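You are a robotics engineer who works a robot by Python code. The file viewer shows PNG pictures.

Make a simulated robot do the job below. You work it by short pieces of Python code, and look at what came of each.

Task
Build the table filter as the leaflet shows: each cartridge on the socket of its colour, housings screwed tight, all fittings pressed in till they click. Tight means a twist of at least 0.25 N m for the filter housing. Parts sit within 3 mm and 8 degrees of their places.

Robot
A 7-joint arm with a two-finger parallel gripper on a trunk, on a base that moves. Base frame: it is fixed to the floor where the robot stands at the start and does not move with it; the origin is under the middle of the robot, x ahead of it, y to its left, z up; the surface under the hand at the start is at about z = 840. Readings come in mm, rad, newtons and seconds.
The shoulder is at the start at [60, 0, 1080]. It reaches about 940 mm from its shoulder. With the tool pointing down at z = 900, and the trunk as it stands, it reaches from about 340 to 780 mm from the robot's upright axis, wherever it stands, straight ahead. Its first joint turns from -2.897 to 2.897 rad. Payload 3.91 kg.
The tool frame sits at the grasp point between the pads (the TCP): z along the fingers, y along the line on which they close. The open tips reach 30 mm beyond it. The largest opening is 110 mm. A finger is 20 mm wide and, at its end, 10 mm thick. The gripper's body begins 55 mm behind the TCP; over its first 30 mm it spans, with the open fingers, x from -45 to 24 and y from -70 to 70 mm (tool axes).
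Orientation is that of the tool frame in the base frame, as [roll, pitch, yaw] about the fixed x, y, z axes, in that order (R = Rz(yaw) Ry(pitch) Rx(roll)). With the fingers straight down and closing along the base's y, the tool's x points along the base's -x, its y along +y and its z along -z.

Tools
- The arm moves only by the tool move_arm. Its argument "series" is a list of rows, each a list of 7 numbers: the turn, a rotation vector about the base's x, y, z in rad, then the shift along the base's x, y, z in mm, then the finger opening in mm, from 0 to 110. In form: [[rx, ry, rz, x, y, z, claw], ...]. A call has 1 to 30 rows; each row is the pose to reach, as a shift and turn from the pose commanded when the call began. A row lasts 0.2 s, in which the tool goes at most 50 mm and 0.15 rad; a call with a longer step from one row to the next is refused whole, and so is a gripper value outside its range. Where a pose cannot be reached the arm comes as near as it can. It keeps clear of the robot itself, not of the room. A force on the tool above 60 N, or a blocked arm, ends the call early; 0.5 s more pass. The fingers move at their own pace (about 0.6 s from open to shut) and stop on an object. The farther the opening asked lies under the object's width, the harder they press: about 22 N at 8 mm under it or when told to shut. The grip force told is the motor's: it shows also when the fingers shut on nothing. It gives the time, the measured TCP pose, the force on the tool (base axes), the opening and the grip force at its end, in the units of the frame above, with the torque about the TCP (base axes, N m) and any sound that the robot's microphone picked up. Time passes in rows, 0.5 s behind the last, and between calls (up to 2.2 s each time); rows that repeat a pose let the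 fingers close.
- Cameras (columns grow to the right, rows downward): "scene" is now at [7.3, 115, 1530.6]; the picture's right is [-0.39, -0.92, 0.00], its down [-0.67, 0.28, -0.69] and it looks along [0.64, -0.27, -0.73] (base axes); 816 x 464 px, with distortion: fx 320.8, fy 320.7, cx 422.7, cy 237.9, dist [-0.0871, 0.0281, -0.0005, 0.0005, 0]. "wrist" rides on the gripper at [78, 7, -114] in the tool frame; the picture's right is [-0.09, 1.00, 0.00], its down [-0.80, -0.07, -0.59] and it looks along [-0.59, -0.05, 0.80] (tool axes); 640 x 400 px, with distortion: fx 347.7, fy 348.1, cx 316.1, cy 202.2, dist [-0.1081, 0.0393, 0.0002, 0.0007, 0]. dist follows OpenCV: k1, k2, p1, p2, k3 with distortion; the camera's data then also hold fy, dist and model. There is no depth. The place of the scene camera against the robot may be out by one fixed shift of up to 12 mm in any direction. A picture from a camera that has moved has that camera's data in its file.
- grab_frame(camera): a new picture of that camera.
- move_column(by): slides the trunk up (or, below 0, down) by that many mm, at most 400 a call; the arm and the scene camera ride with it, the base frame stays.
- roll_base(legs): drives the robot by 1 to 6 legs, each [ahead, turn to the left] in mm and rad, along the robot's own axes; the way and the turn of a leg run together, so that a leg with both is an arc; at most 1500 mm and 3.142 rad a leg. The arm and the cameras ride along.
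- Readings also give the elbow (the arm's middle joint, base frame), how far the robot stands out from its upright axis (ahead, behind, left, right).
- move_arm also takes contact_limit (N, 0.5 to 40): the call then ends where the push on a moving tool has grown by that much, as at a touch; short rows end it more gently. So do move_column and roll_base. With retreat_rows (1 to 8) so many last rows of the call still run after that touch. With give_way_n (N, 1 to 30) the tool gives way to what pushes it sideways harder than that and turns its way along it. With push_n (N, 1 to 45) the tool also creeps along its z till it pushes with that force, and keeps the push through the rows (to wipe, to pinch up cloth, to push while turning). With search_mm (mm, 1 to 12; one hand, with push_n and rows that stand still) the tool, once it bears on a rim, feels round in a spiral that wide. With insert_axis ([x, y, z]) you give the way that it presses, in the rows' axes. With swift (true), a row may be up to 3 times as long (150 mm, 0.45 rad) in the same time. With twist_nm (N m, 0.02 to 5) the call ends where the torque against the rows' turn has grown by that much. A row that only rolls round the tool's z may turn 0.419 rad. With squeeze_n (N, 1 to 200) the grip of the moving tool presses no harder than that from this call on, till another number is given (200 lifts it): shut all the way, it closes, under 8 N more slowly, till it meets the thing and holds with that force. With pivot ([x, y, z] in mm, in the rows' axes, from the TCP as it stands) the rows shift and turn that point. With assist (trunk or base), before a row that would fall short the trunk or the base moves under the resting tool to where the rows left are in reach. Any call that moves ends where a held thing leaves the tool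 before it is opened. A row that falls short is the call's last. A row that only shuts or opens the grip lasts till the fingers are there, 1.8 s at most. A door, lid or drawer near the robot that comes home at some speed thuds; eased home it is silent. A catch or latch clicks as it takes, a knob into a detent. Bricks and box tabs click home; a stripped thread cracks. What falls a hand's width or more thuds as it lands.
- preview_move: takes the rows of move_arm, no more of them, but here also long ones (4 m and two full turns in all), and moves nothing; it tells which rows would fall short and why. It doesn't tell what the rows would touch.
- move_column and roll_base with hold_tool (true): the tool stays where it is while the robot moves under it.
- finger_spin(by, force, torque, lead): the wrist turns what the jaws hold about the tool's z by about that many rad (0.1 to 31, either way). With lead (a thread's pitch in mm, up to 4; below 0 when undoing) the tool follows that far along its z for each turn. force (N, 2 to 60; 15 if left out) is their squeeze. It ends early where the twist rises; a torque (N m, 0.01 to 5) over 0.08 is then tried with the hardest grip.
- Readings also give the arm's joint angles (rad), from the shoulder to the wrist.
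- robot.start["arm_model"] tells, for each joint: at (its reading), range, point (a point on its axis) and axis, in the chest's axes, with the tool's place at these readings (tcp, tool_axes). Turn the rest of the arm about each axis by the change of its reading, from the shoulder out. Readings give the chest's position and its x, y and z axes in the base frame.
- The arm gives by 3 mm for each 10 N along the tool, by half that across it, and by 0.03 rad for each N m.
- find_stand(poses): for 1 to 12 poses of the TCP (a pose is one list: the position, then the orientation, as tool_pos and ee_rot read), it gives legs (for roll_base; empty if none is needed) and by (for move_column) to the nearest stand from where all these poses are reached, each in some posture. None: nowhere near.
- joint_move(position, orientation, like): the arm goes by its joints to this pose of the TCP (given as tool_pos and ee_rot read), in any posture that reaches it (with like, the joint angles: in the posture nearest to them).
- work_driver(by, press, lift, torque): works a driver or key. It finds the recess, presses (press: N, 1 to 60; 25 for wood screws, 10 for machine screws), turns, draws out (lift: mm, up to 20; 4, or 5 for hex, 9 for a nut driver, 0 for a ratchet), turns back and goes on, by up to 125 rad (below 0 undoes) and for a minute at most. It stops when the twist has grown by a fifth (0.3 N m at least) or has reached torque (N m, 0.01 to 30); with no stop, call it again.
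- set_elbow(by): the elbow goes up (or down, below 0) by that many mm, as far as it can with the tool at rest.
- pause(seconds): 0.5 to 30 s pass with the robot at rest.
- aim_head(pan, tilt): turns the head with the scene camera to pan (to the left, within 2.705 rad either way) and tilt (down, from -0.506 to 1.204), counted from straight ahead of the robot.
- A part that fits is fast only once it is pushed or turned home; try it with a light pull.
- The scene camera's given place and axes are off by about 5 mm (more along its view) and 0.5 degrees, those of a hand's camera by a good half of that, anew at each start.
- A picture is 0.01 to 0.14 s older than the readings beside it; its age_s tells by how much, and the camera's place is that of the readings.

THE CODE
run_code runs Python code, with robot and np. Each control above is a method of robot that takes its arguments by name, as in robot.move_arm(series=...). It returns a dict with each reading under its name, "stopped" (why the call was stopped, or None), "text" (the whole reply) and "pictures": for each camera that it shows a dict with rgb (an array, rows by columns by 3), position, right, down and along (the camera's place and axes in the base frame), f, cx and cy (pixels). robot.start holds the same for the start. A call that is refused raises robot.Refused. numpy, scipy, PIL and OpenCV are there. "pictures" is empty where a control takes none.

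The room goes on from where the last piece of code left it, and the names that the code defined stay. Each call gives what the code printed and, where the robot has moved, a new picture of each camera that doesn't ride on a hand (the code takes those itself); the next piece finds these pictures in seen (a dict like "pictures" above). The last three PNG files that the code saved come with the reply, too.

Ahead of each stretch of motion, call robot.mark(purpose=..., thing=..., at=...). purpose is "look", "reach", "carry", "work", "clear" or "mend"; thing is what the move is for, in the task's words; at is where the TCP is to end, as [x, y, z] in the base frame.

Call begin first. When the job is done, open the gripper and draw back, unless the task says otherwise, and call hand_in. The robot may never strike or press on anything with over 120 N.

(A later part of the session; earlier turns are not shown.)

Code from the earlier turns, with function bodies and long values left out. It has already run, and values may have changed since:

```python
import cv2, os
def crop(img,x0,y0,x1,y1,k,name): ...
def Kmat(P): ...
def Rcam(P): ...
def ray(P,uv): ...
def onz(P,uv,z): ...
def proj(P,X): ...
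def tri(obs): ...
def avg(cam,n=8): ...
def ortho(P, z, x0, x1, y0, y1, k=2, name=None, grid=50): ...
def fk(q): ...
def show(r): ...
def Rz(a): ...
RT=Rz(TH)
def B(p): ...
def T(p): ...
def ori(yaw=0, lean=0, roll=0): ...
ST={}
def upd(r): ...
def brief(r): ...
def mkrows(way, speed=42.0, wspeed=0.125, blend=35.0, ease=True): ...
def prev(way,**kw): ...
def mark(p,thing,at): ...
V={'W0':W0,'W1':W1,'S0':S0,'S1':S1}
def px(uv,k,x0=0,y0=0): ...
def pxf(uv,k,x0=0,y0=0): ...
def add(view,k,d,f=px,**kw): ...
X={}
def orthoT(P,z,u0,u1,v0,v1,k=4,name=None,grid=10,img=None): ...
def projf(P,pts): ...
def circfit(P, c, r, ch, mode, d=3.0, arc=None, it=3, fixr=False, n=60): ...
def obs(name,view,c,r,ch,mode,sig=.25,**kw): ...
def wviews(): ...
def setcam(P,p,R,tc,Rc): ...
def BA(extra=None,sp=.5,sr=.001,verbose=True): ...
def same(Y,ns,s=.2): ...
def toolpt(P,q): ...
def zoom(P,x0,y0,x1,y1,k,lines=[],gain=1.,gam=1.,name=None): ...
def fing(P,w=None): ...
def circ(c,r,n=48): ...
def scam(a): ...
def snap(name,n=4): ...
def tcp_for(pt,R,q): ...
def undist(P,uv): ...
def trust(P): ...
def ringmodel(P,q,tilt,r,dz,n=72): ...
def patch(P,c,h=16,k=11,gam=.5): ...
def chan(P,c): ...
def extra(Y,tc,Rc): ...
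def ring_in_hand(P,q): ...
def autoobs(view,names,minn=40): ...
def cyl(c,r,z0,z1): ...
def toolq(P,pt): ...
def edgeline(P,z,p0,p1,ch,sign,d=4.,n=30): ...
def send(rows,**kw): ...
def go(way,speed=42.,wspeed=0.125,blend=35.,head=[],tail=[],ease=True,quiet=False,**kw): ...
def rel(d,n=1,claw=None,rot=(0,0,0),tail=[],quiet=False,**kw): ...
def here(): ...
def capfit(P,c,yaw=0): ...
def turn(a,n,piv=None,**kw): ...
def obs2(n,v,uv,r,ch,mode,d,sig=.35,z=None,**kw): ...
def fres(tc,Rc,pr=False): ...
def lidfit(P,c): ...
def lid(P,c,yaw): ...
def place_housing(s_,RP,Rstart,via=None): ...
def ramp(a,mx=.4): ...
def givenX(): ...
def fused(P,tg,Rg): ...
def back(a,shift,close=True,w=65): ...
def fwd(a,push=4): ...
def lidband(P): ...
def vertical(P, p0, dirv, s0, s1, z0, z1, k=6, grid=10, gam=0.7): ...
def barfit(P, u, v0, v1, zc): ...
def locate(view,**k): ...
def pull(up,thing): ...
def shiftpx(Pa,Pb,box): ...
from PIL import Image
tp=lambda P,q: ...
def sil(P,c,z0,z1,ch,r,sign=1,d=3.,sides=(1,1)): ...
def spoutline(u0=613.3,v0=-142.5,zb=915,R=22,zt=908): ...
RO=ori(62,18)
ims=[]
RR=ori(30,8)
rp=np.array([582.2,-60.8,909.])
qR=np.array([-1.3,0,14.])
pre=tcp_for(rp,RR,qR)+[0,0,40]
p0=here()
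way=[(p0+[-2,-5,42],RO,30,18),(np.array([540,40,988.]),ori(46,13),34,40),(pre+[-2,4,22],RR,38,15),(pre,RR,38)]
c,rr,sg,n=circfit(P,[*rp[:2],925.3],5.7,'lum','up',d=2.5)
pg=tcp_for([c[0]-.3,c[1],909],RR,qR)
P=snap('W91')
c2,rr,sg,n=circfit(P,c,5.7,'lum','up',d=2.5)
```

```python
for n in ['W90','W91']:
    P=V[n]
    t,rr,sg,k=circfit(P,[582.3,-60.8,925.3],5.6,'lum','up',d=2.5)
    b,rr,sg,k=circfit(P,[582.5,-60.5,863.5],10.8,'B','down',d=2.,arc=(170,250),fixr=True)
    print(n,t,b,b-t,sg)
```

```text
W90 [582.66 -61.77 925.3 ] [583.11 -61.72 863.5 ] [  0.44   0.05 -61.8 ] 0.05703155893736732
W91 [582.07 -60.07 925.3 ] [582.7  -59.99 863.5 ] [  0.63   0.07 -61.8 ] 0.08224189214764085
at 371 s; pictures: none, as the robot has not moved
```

```python
qRb=toolq(V['W91'],np.array([582.45,-60.0,861.5])); qRt=toolq(V['W91'],np.array([582.07,-60.07,925.3])); qRe=toolq(V['W91'],np.array([582.7,-59.99,863.5])); print(qRb)
hv=tcp_for([*X['pW'][:2],892.1+10+7],RR,qRb); print(hv)
p0=here()
way=[(p0+[0,0,72],RR,0,45),(np.array([hv[0]+2,hv[1]-3,999.]),RR,0,22),(hv,RR,0)]
prev(way)
mark('carry','grey riser',hv)
r=go(way,speed=36)
P=snap('W92')
autoobs('W92',['pW'])
b=tp(P,qRb)
zoom(P,0,0,640,400,2,lines=[circ(X['pW'],5.5),circ(X['pW'],9.2),circ(tp(P,qRe),10.8),circ(tp(P,qRt),5.6)],name='w92.png',gam=.7);
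print(T(P['fp']),b)
```

```text
[ 4.44  0.13 61.59]
[439.85 129.5  970.71]
10 every row is in reach
t=373.4 uvz [438.15 128.05 970.7 ] rpy [-0.03 -7.68 30.19] F [-0.22  0.98 -1.3 ] M [0.02 0.02 0.01] w 21.1 g 22.0 stop: None ["joints allow a turn about the tool's z of: [4.712, -3.316]"]
   cmd [439.85 129.5  970.71]
pW [0.31 0.1 ] r=6.09 sg=0.20 n=33 REJ
[438.68 128.49 970.69] [441.94 130.5  909.05]
at 373 s; pictures: scene, w92.png
```

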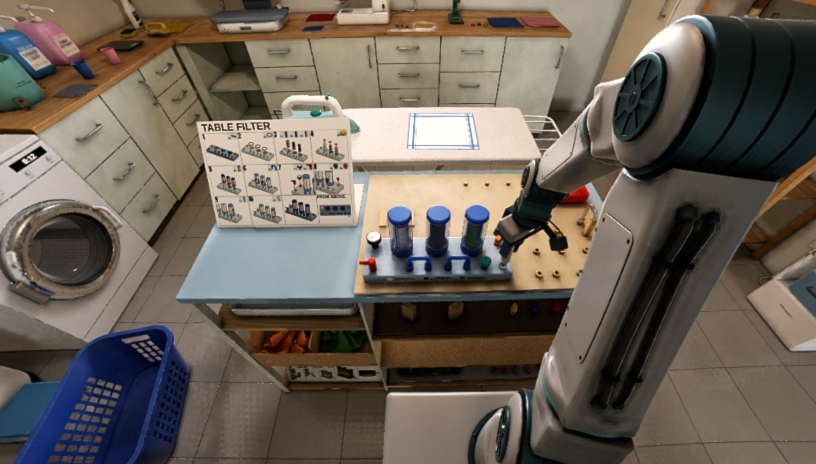

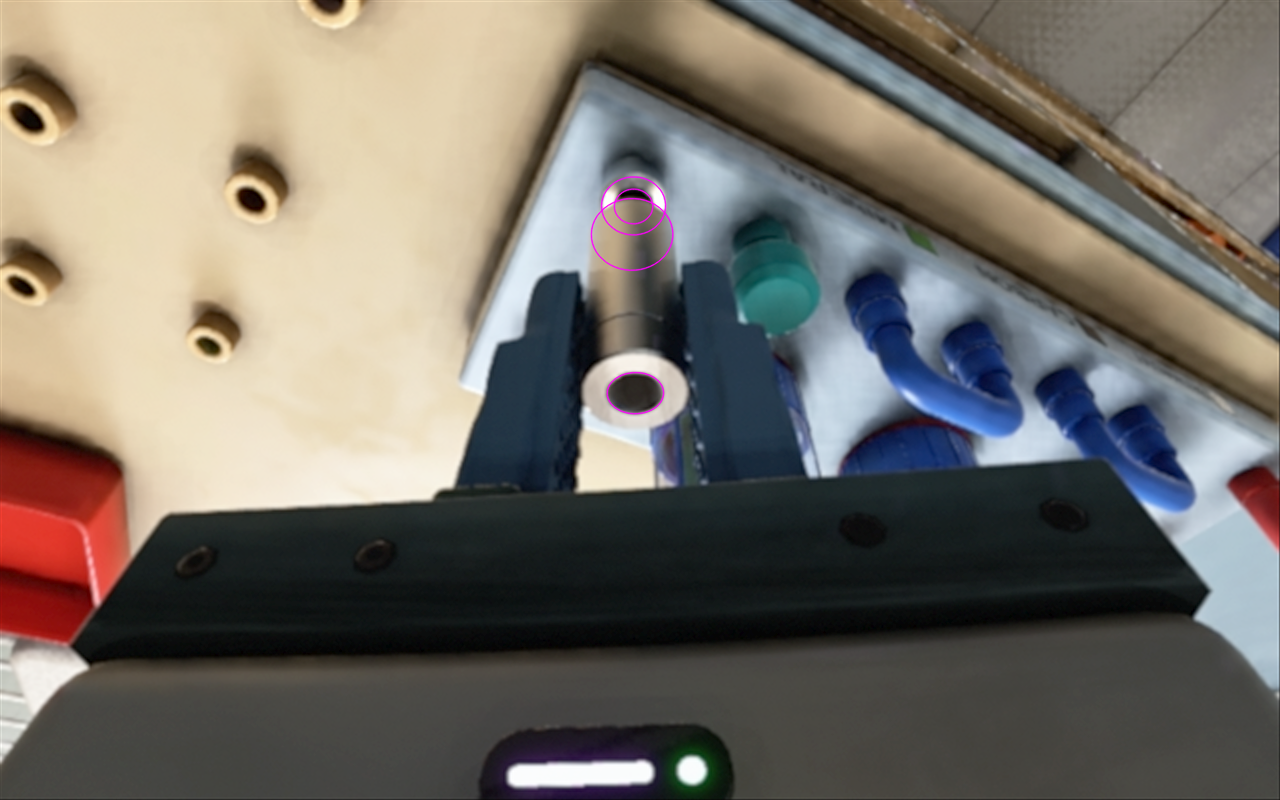

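```python
P=V['W92']
c,rr,sg,k=circfit(P,X['pW'],5.5,'lum','up',d=2.,arc=(140,280),fixr=True); print('port',c,sg,k, X['pW'])
print('top',circfit(P,tp(P,qRt),5.6,'lum','up',d=2.5), tp(P,qRt))
a=zoom(P,285,70,350,135,10,lines=[circ(c,5.5),circ(c,8.7),circ(tp(P,qRe),10.8)],gam=.8)
b=zoom(P,285,70,350,135,10,gam=.8)
Image.fromarray(np.hstack([a,b])).save('z.png')
```

```text
port [443.11 131.46 892.09] 0.11268231746286934 60 [443.41 131.71 892.09]
top (array([441.66, 130.36, 972.85]), 5.587494072863246, 0.045529178564089015, 60) [441.6  130.45 972.85]
at 373 s; pictures: z.png
```

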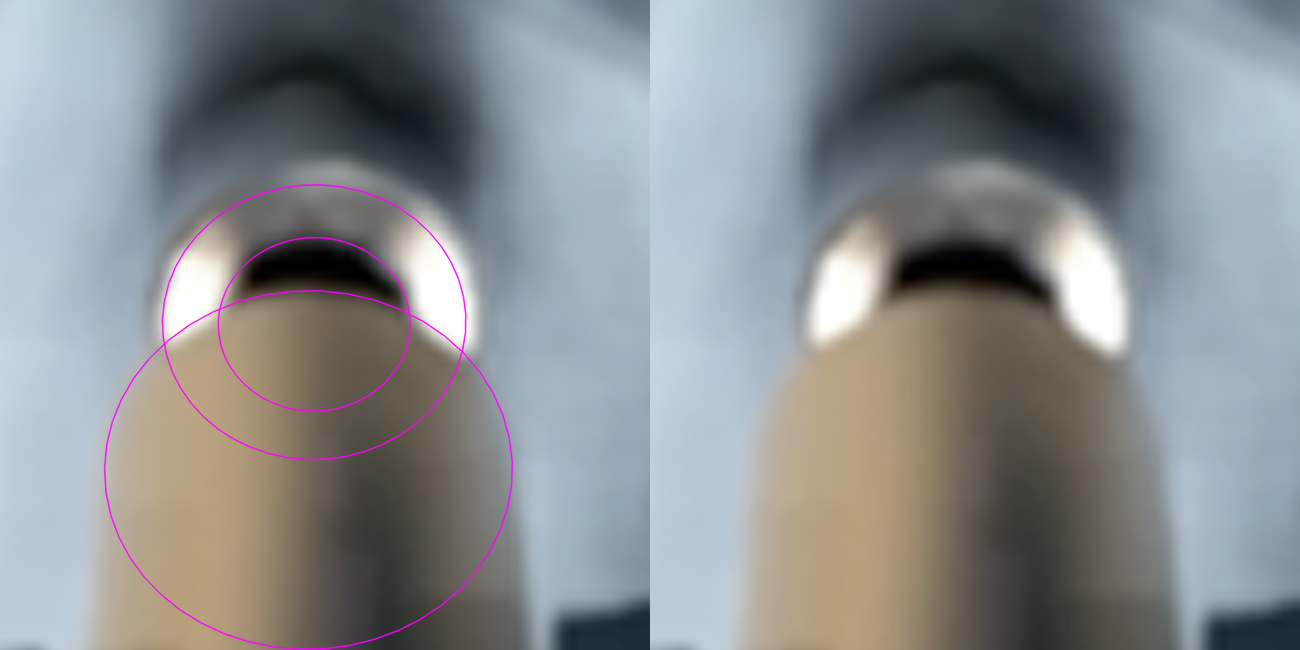

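```python
p=here()+[.4,.4,-13.4]
mark('carry','grey riser',p)
r=go([(here()+[.4,.4,-4],RR,0,2),(p,RR,0)],speed=3,contact_limit=5,tail=[0])
P=snap('W93')
print('top',circfit(P,tp(P,qRt),5.6,'lum','up',d=2.5), tp(P,qRt))
zoom(P,200,50,440,250,4,name='z.png',gam=.7,lines=[circ(tp(P,qRe),10.8)]);
```

```text
t=375.2 uvz [440.84 129.47 957.  ] rpy [-0.03 -7.68 30.19] F [ 0.38  0.44 -0.3 ] M [-0.01 -0.    0.  ] w 21.1 g 22.0 stop: None ["joints allow a turn about the tool's z of: [4.712, -3.316]"]
   cmd [440.25 129.9  957.31]
top (array([443.66, 131.75, 959.4 ]), 5.592681461082246, 0.050297784864263215, 60) [443.59 131.84 959.4 ]
at 375 s; pictures: scene, z.png
```

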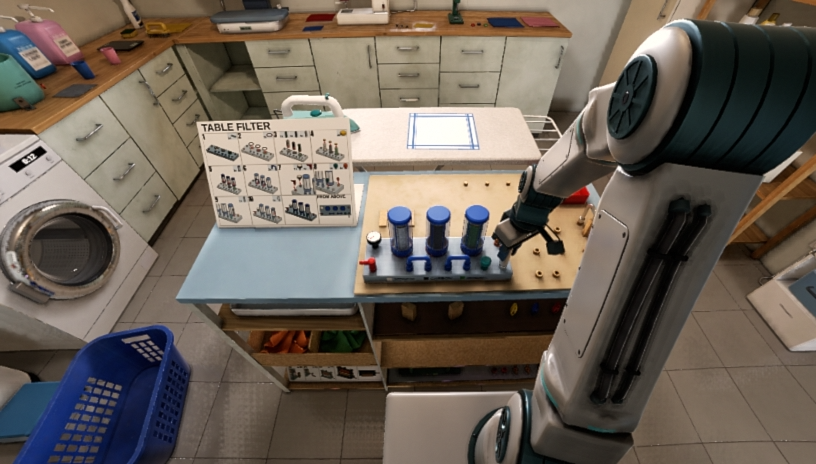

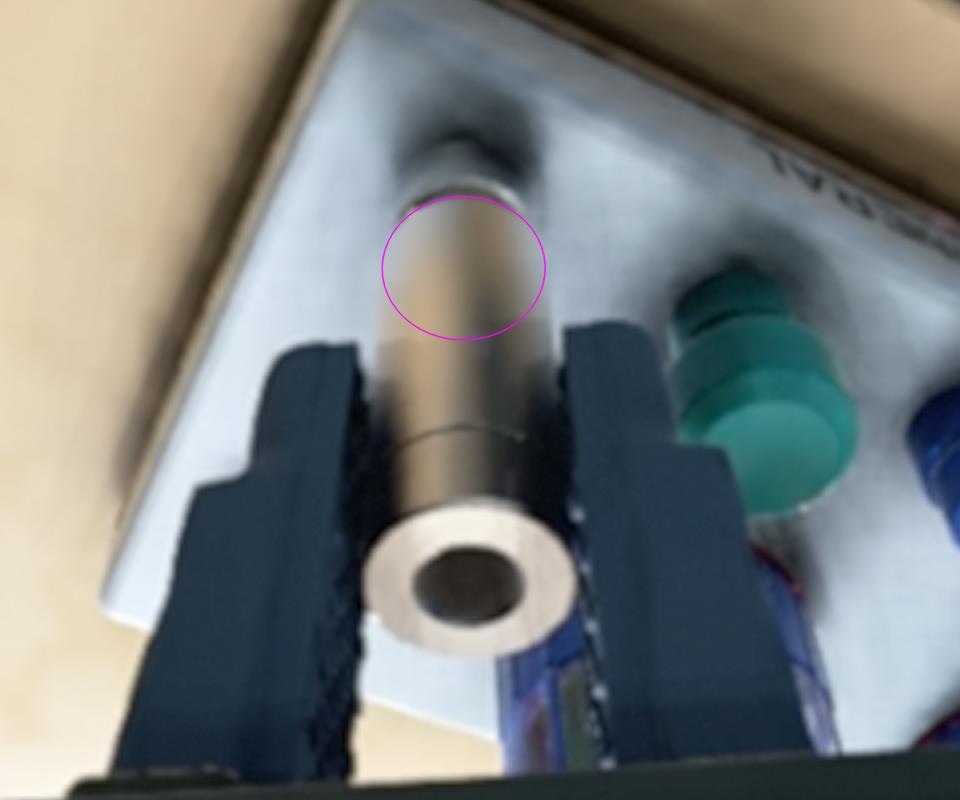

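```python
mark('work','grey riser',here()+[0,0,-9])
r=rel([0,0,-9],5,tail=[0])
if 'snap' in r['text']: print(pull(7.0,'grey riser'))
P=snap('W94')
print('top',circfit(P,tp(P,qRt),5.6,'lum','up',d=2.5), tp(P,qRt))
ims=[]
for n in ['W81','W85','W90','W91']:
    P=V[n]; im=vertical(P,np.array([0,-142.5]),np.array([1.,0]),545,635,840,960,k=5,gam=.8); cv2.putText(im,n,(5,580),0,.6,(0,255,255),2); ims.append(im); print(n,T(P['position']).round(0))
Image.fromarray(np.hstack(ims)).save('parts.png')
```

```text
t=376.5 uvz [439.74 129.31 952.8 ] rpy [-0.03 -7.68 30.19] F [-2.75  0.67 11.5 ] M [ 0.05  0.11 -0.03] w 21.1 g 21.9 stop: None ["joints allow a turn about the tool's z of: [4.712, -3.316]", 'heard: snap']
   cmd [440.25 129.9  948.31]
t=377.4 uvz [439.74 129.31 952.8 ] rpy [-0.03 -7.68 30.19] F [-2.91  0.51 -7.4 ] M [ 0.03 -0.11  0.04] w 21.1 g 21.5 stop: None ["joints allow a turn about the tool's z of: [4.712, -3.316]"]
   cmd [440.25 129.9  955.31]
-7.4
top (array([442.37, 131.57, 954.62]), 5.593040778427195, 0.05447591329280849, 60) [442.3  131.67 954.62]
W81 [ 476.   15. 1014.]
W85 [ 447. -219. 1004.]
W90 [ 500. -102. 1065.]
W91 [ 497. -102. 1026.]
at 377 s; pictures: scene, parts.png
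```

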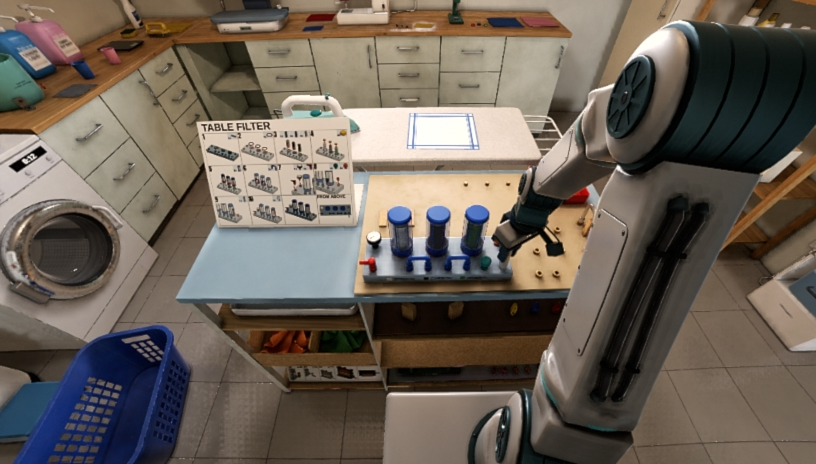

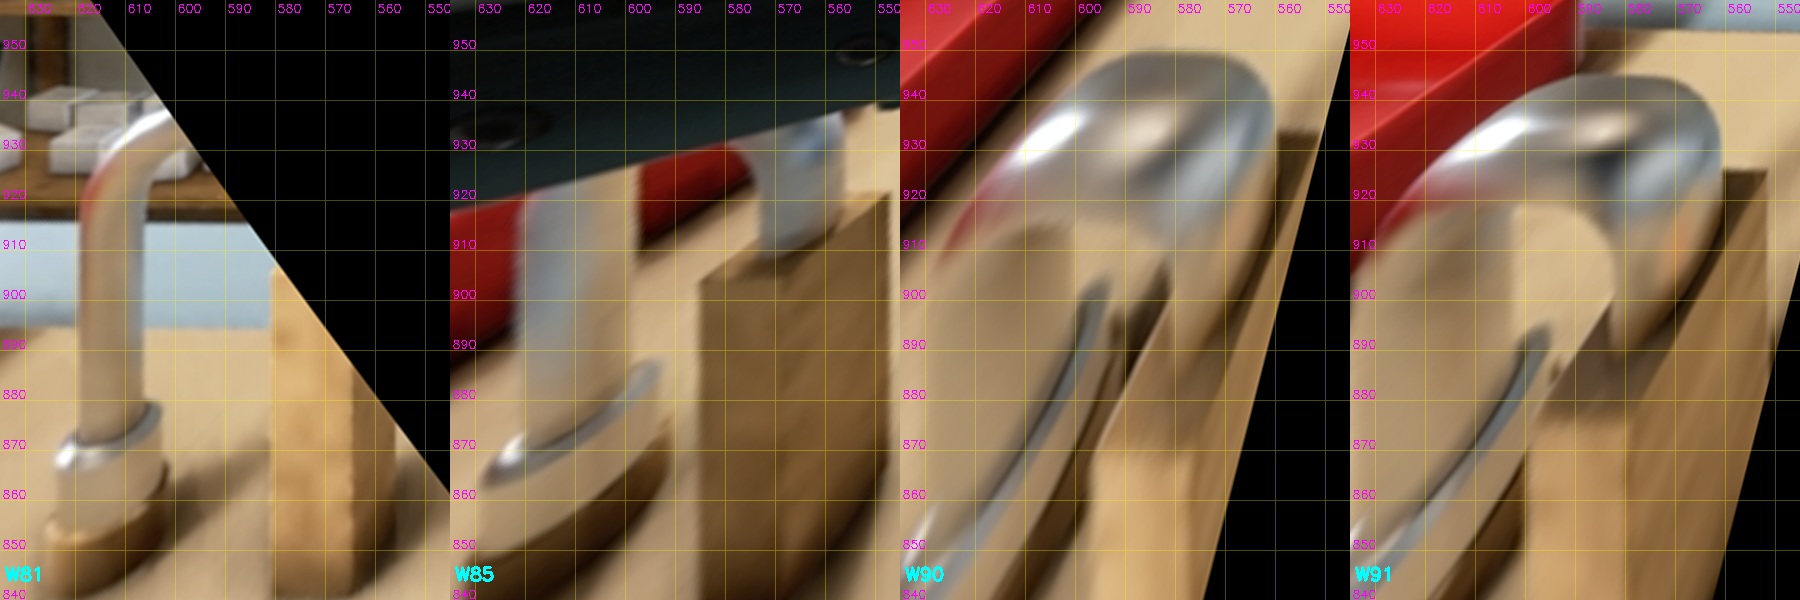

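```python
RS=ori(-.5,10)
sp=np.array([611.0,-141.3,898.]); qS=np.array([-1.3,0,20.])
pre=tcp_for(sp,RS,qS)+[0,0,58]; print(pre)
p0=here()
way=[(p0+[-1,0,52],RR,34,14),(np.array([520,0,1012.]),ori(14,9),30,60),(pre+[-3,5,26],RS,28,20),(pre,RS,28)]
ST['claw']=34; prev(way); ST['claw']=0
mark('reach','spout',pre)
r=go(way,head=[34],speed=38)
P=snap('W95'); print(T(P['fp']))
zoom(P,0,0,640,400,2,lines=[spoutline(611.8,-141.3,914,22.2,911)]+cyl((611.8,-141.3),8.5,861.5,874.5),name='w95.png',gam=.8);
```

```text
[ 606.25 -141.26  975.47]
12 every row is in reach
t=381.3 uvz [ 606.98 -142.31  975.3 ] rpy [ 0.21 -9.68 -0.3 ] F [ 0.22 -0.35  0.2 ] M [-0.01 -0.01 -0.02] w 29.1 g 0.1 stop: None ["joints allow a turn about the tool's z of: [4.014, -2.967]"]
   cmd [ 606.25 -141.26  975.47]
[ 607.39 -142.09  975.41]
at 381 s; pictures: scene, w95.png
```

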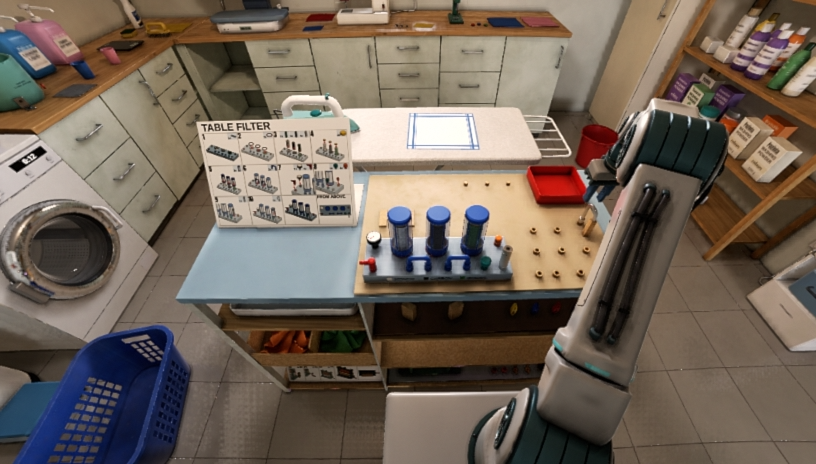

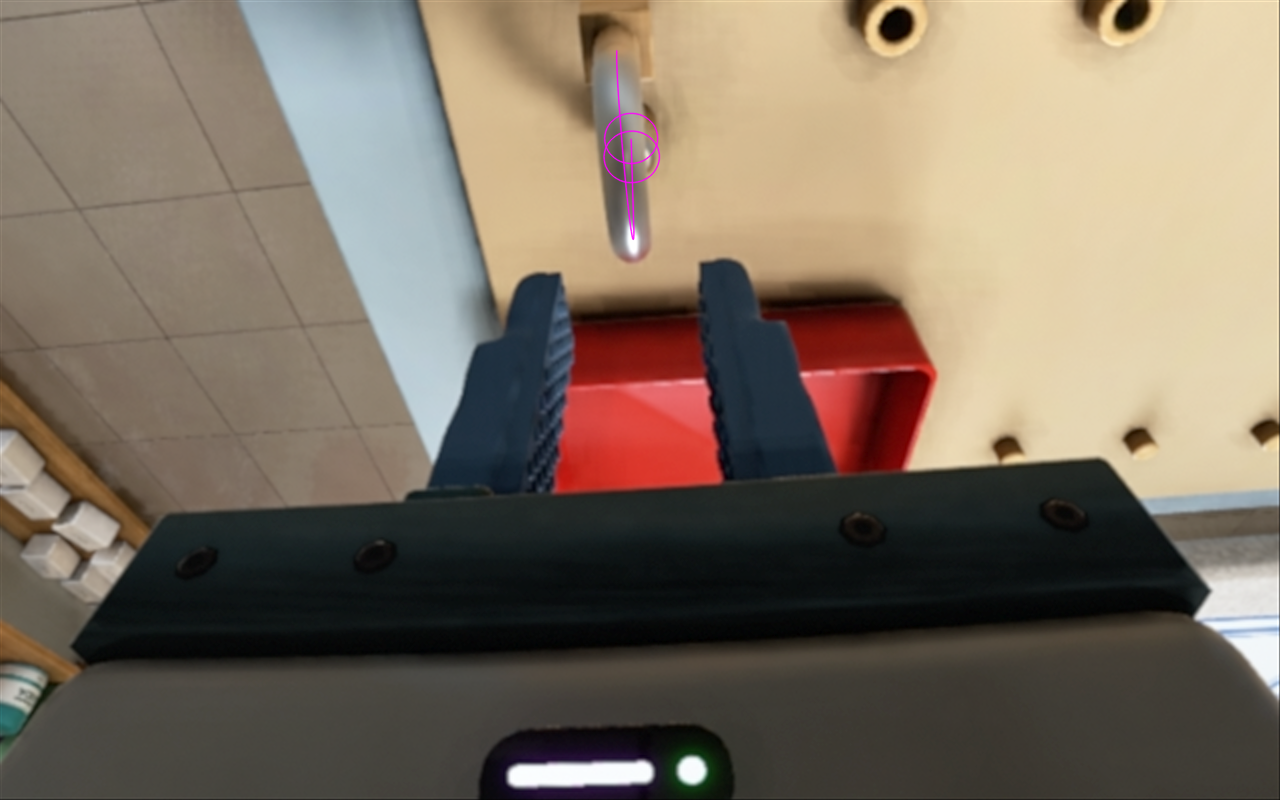

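```python
pg=here()+[0,-.2,-58]
mark('reach','spout',pg)
r=go([(pg,RS,19)],speed=20,tail=[0,0])
P=snap('W96'); print(T(P['fp']))
a=zoom(P,260,30,380,250,4.5,lines=[spoutline(611.8,-141.3,914,22.2,911)]+cyl((611.8,-141.3),8.5,861.5,874.5),gam=.8)
b=zoom(P,260,30,380,250,4.5,gam=.8)
Image.fromarray(np.hstack([a,b])).save('z.png')
```

```text
t=383.3 uvz [ 606.29 -141.8   915.9 ] rpy [  0.21 -10.08  -0.18] F [ 0.28  0.09 -0.1 ] M [ 0.01  0.03 -0.03] w 9.4 g 21.7 stop: None ['mean force: [-0.04, -0.37, 0.18]', "joints allow a turn about the tool's z of: [4.189, -2.967]"]
   cmd [ 606.25 -141.46  917.47]
[ 606.48 -141.68  916.02]
at 383 s; pictures: scene, z.png
```

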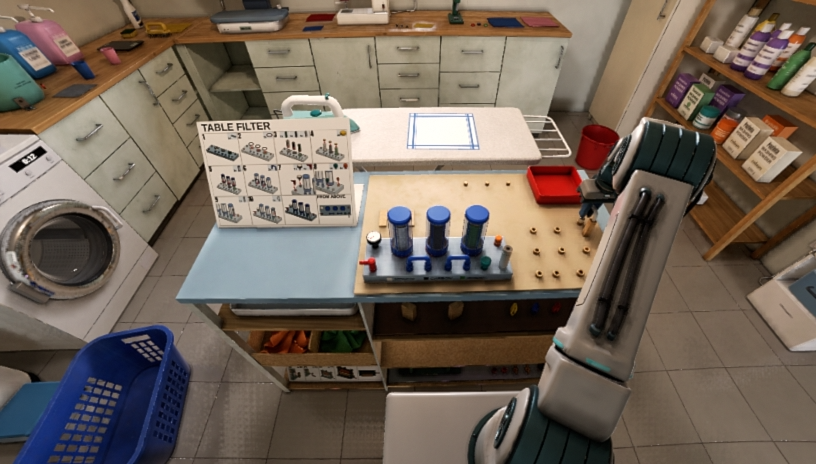

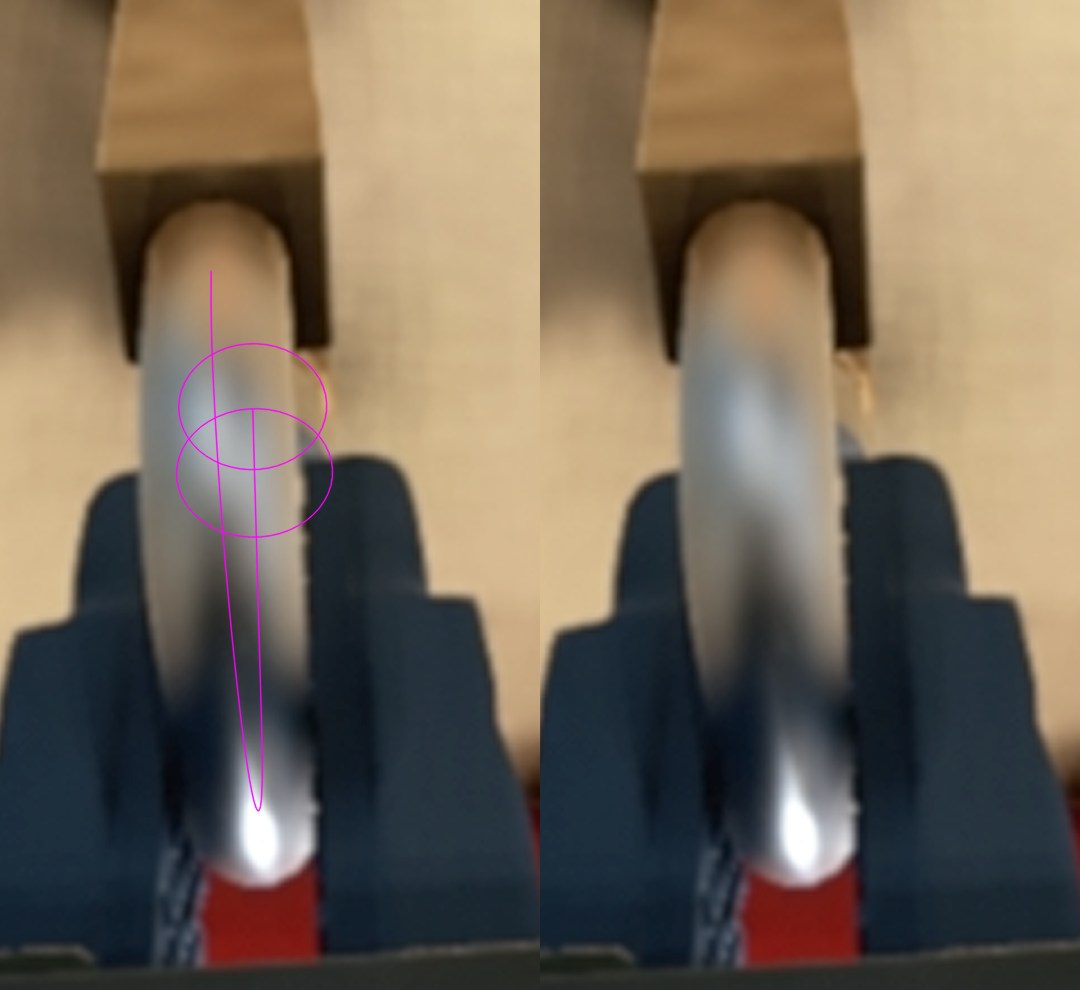

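```python
qSb=toolq(V['W96'],np.array([611.8,-141.2,861.5])); print(qSb)
SL=[toolq(V['W96'],p) for p in spoutline(611.8,-141.2,914,22.5,911)@RT]
rt=np.array([442.9,131.6,954.9])
RS2=ori(-.7,10)
hv=tcp_for(rt+[0,0,17],RS2,qSb); print(hv)
p0=here()
way=[(p0+[0,0,105],RS,0,60),(np.array([hv[0]+2,hv[1]-3,1056.]),RS2,0,24),(hv,RS2,0)]
prev(way)
mark('carry','spout',hv)
r=go(way,speed=36)
P=snap('W97')
b=tp(P,qSb)
zoom(P,0,0,640,400,2,lines=[circ(rt,5.6),circ(rt,10.8),circ(b,8.5),toolpt(P,SL)],name='w97.png',gam=.7);
print(T(P['fp']),b)
```

```text
[ 4.34  0.29 54.61]
[ 437.69  131.37 1026.43]
13 every row is in reach
t=386.6 uvz [ 437.65  131.15 1027.8 ] rpy [ -0.03 -10.03  -0.64] F [-1.04  0.29 -0.5 ] M [ 0.    0.   -0.01] w 9.4 g 21.8 stop: None ["joints allow a turn about the tool's z of: [3.316, -2.967]"]
   cmd [ 437.69  131.37 1026.43]
[ 437.05  131.35 1027.63] [442.23 131.58 973.09]
at 387 s; pictures: scene, w97.png
```

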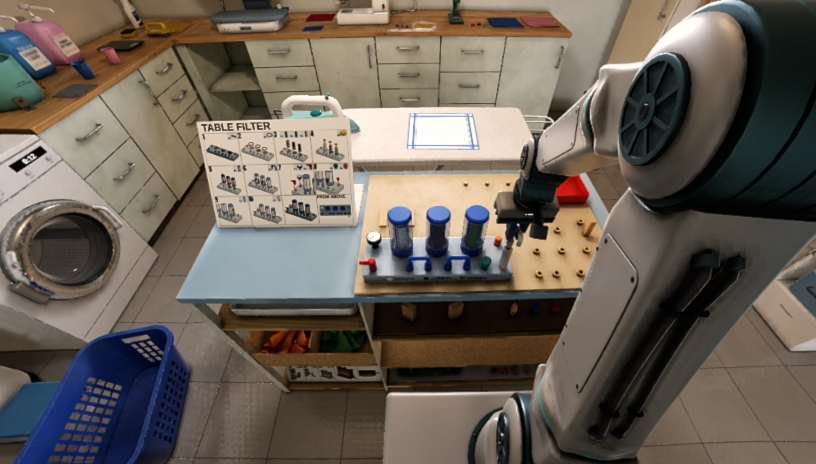

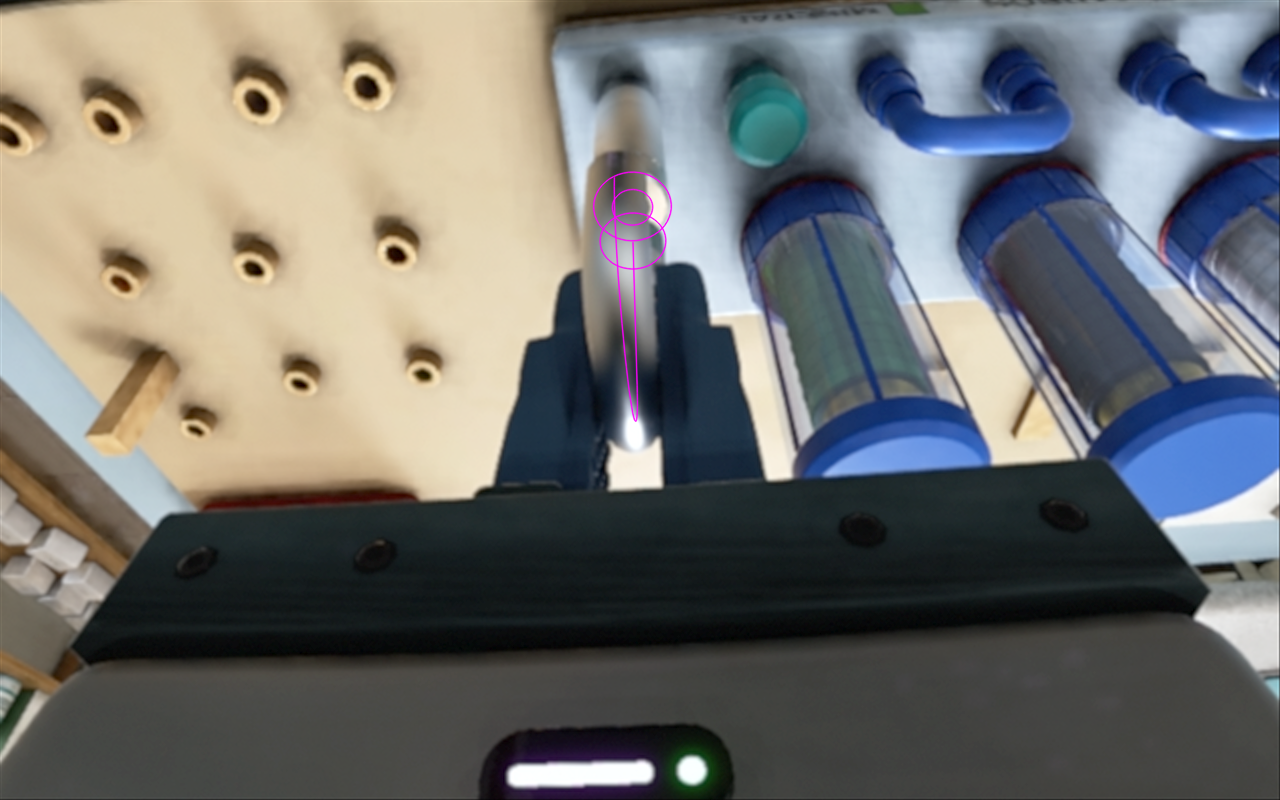

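```python
P=V['W97']
ims=[]
for n in ['W96','W97']:
    Q=V[n]; ims.append(zoom(Q,280,60,350,235,5.5,lines=[toolpt(Q,SL)],gam=.8))
ims.append(zoom(P,295,70,350,140,13.75,lines=[circ(rt,5.6),circ(rt,10.3),circ(tp(P,qSb),8.5)],gam=.9)[:ims[0].shape[0]])
Image.fromarray(np.hstack(ims)).save('z.png')
print(circfit(P,rt,10.2,'lum','down',d=1.8,arc=(40,150),fixr=True), circfit(P,rt,10.2,'R','down',d=1.8,arc=(40,150),fixr=True))
print('W94 outer',circfit(V['W94'],[442.4,131.6,954.7],10.2,'lum','down',d=1.5,arc=(100,320)))
print('teal',circfit(P,[*X['pT'][:2],913],10,'G','down',d=2,arc=(100,260)),circfit(P,[*X['pT'][:2],910.5],12.7,'teal','down',d=2,arc=(-80,80)))
print('teal94',circfit(V['W94'],[*X['pT'][:2],913],10,'G','down',d=2,arc=(130,290)),circfit(V['W94'],[*X['pT'][:2],910.5],12.7,'teal','down',d=2,arc=(20,130)))
```

```text
(array([442.26, 130.95, 954.9 ]), 10.2, 0.2758568720053112, 55) (array([442.35, 131.  , 954.9 ]), 10.2, 0.28392185732507197, 56)
W94 outer (array([442.3 , 131.57, 954.7 ]), 10.447707661450497, 0.06748461734606954, 60)
teal (array([444.6 , 176.11, 913.  ]), 9.952344029855421, 0.13233166806056085, 59) (array([445.09, 176.03, 910.5 ]), 12.283117161683125, 0.12115075495341851, 60)
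teal94 (array([443.8 , 176.91, 913.  ]), 9.545614218797098, 0.11401598669211457, 51) (array([443.55, 176.09, 910.5 ]), 13.4857708853806, 0.17578186026907278, 59)
at 387 s; pictures: z.png
```

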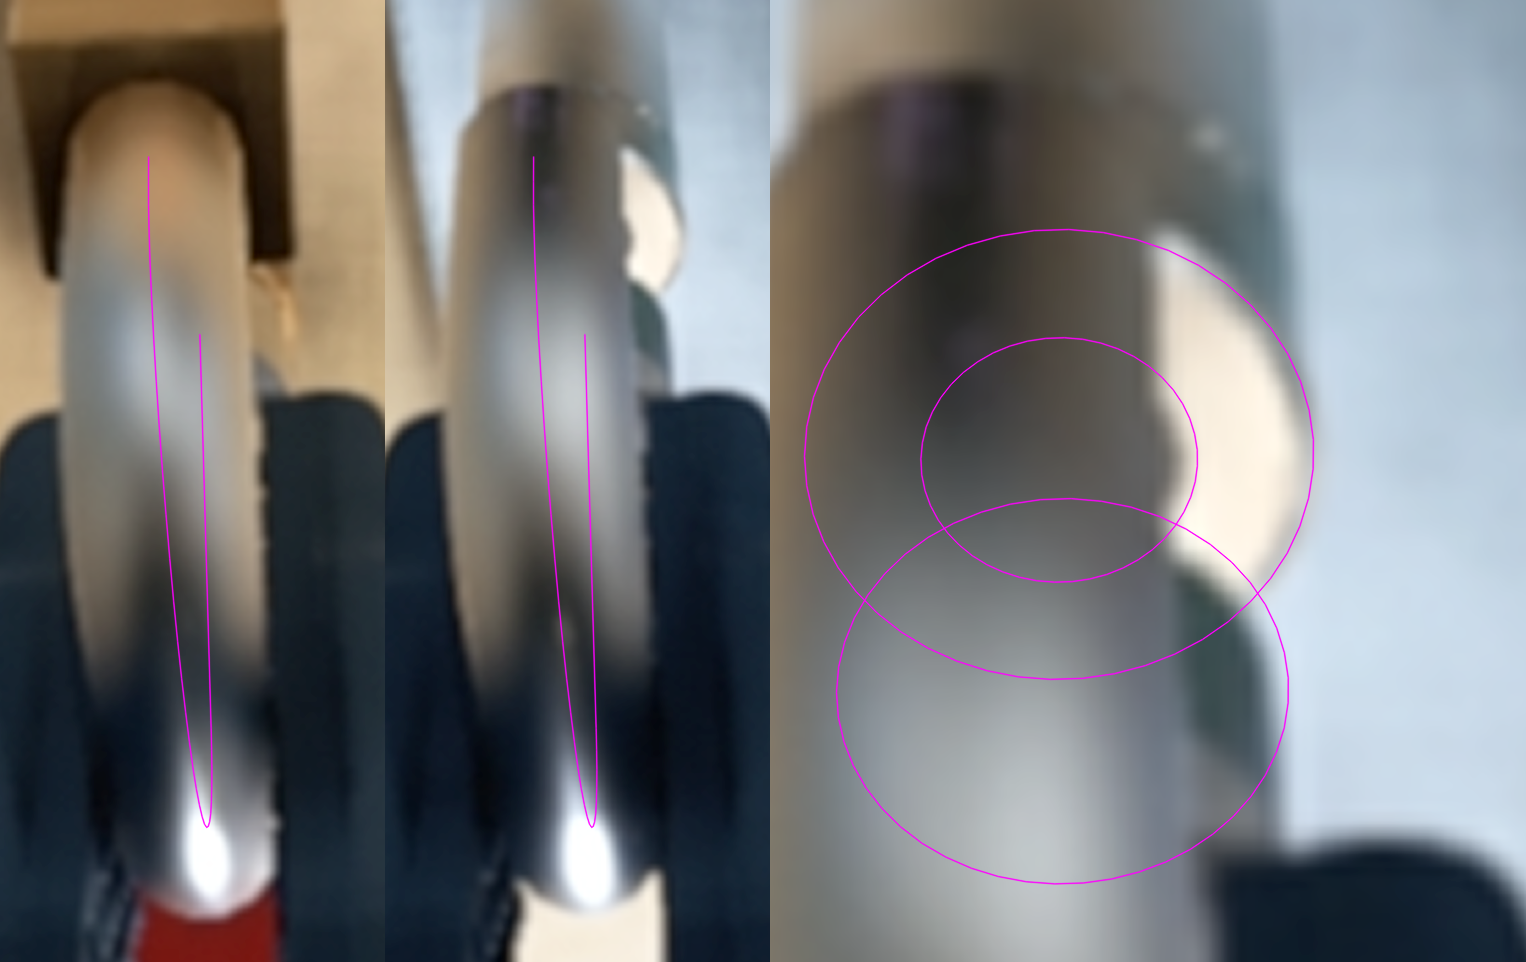

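```python
p=here()+[0,-.35,-13.6]
mark('carry','spout',p)
r=go([(here()+[0,-.35,-4],RS2,0,2),(p,RS2,0)],speed=3,contact_limit=5,tail=[0])
P=snap('W98'); print(tp(P,qSb))
a=zoom(P,280,60,350,235,5.5,lines=[toolpt(P,SL)],gam=.8)
b=zoom(P,295,70,350,140,13.75,lines=[circ(rt,10.45),circ(tp(P,qSb),8)],gam=.9)[:a.shape[0]]
Image.fromarray(np.hstack([a,b])).save('z.png')
```

```text
t=388.4 uvz [ 437.06  132.32 1012.5 ] rpy [ -0.03 -10.03  -0.64] F [-0.22 -0.28 -0.9 ] M [ 0.02 -0.02 -0.01] w 9.4 g 21.8 stop: None ["joints allow a turn about the tool's z of: [4.189, -3.84]"]
   cmd [ 437.69  131.02 1012.83]
[442.44 132.15 958.21]
at 388 s; pictures: scene, z.png
```

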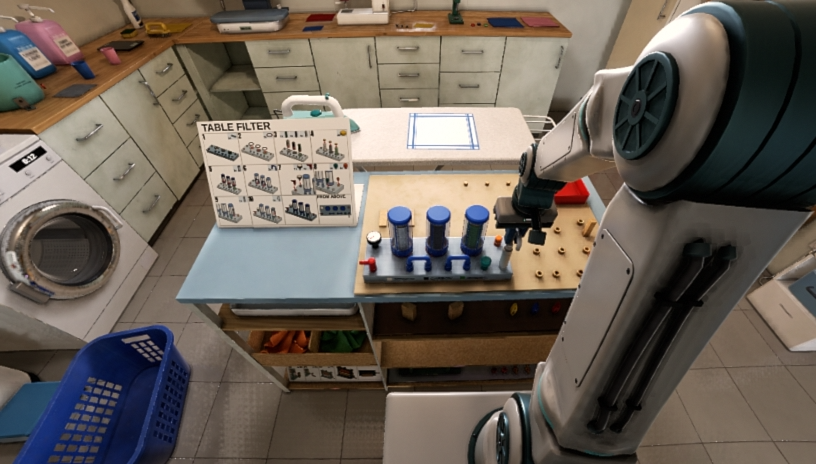

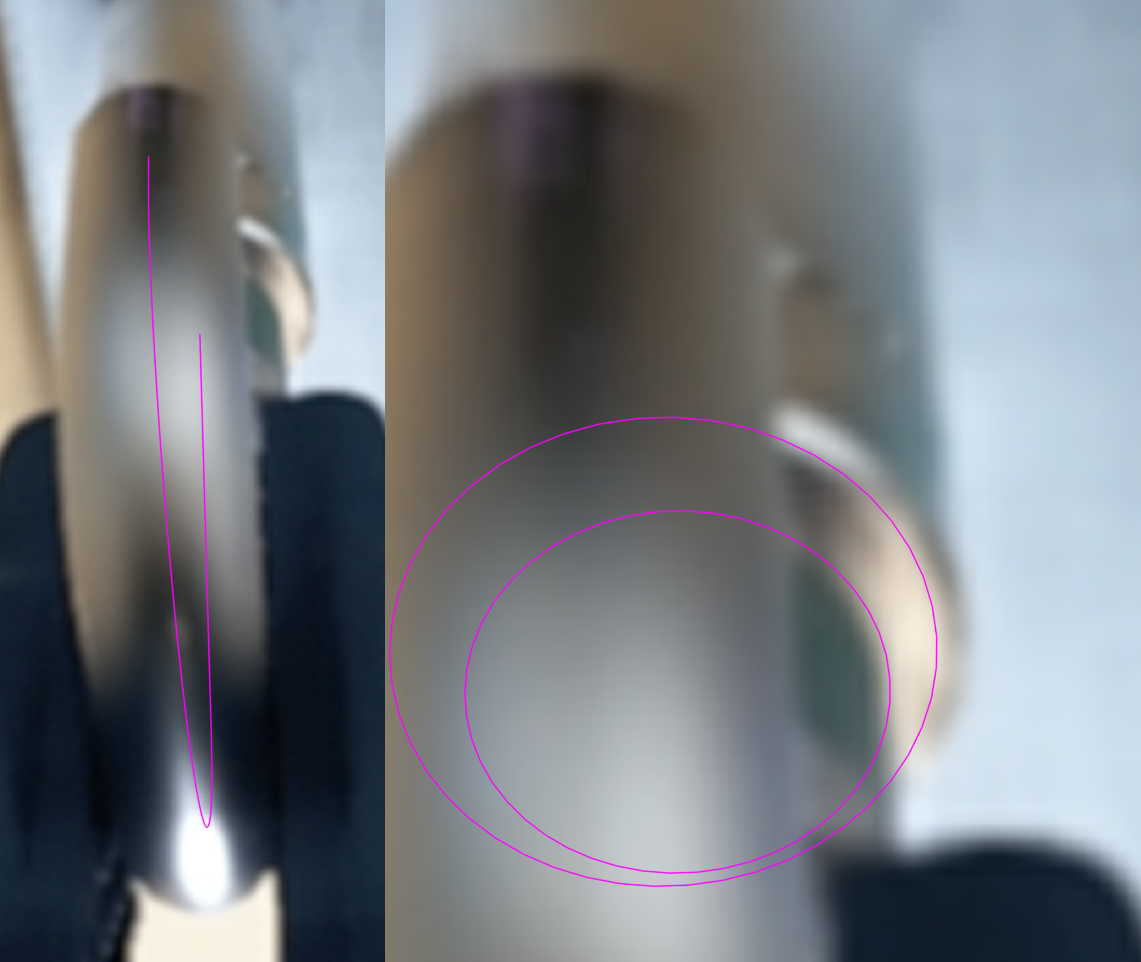

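```python
mark('work','spout',here()+[0,0,-9])
r=rel([0,0.1,-9],5,tail=[0])
if 'snap' in r['text']: print(pull(7.0,'spout'))
P=snap('W99'); print(tp(P,qSb))
a=zoom(P,280,60,350,235,5.5,lines=[toolpt(P,SL)],gam=.8)
b=zoom(P,295,70,350,140,13.75,lines=[circ(rt,10.45),circ(tp(P,qSb),8)],gam=.9)[:a.shape[0]]
Image.fromarray(np.hstack([a,b])).save('z.png')
```

```text
t=389.7 uvz [ 436.92  130.81 1008.9 ] rpy [ -0.15 -10.03  -0.64] F [ 2.    2.24 13.2 ] M [-0.02  0.14 -0.04] w 9.4 g 21.8 stop: None ["joints allow a turn about the tool's z of: [4.189, -3.84]", 'heard: snap']
   cmd [ 437.69  131.12 1003.83]
t=390.6 uvz [ 437.15  130.77 1009.  ] rpy [-0.15 -9.91 -0.64] F [ 0.6   0.41 -5.8 ] M [-0.06  0.    0.06] w 9.4 g 22.0 stop: None ["joints allow a turn about the tool's z of: [4.189, -3.84]"]
   cmd [ 437.69  131.12 1010.83]
-5.8
[442.72 131.62 954.26]
at 391 s; pictures: scene, z.png
```

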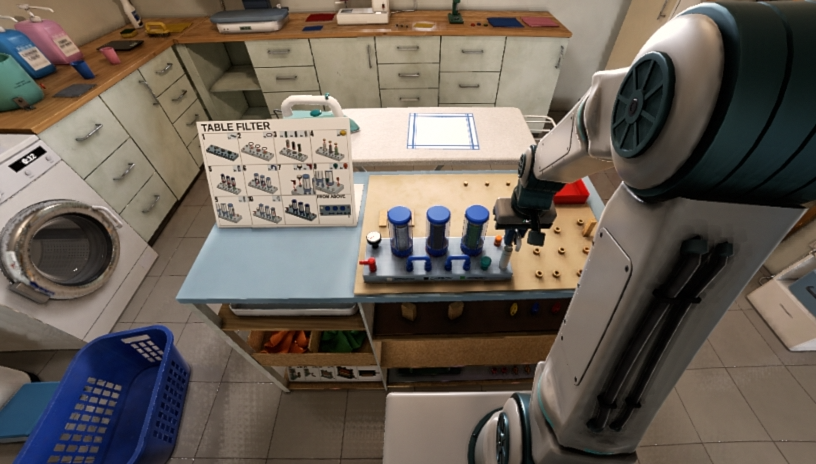

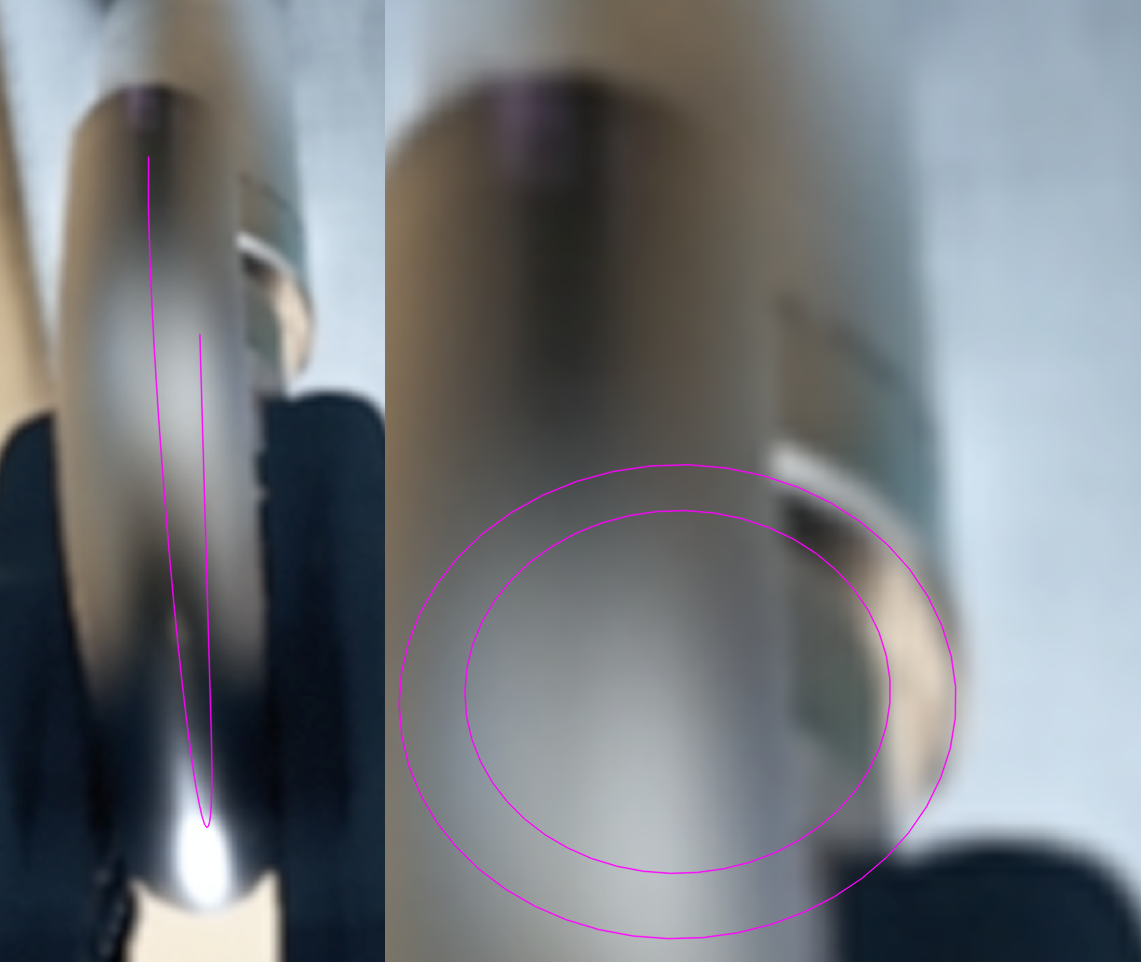

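```python
p0=here(); end=np.array([440,30,1125.])
way=[(p0+[0,0,92],RS2,60,24),(end,RS2,80)]
ST['claw']=36; prev(way); ST['claw']=0
mark('clear','spout',end)
r=go(way,head=[36],speed=36)
P=snap('W100')
zoom(P,0,0,640,400,2,name='w100.png',gam=.8)
S=avg('scene',6); V['S9']=S
zoom(S,345,180,535,300,8,name='s9.png',gam=.85)
zoom(S,195,115,365,232,8,name='leaf.png',gam=1.);
```

```text
7 every row is in reach
t=393.9 uvz [ 440.1   29.8 1125.9] rpy [-0.09 -9.97 -0.47] F [-0.16 -0.47 -0.2 ] M [ 0.03 -0.01 -0.02] w 80.4 g 0.1 stop: None ["joints allow a turn about the tool's z of: [3.491, -2.618]"]
   cmd [ 440.   30. 1125.]
at 394 s; pictures: scene, w100.png, s9.png, leaf.png
```

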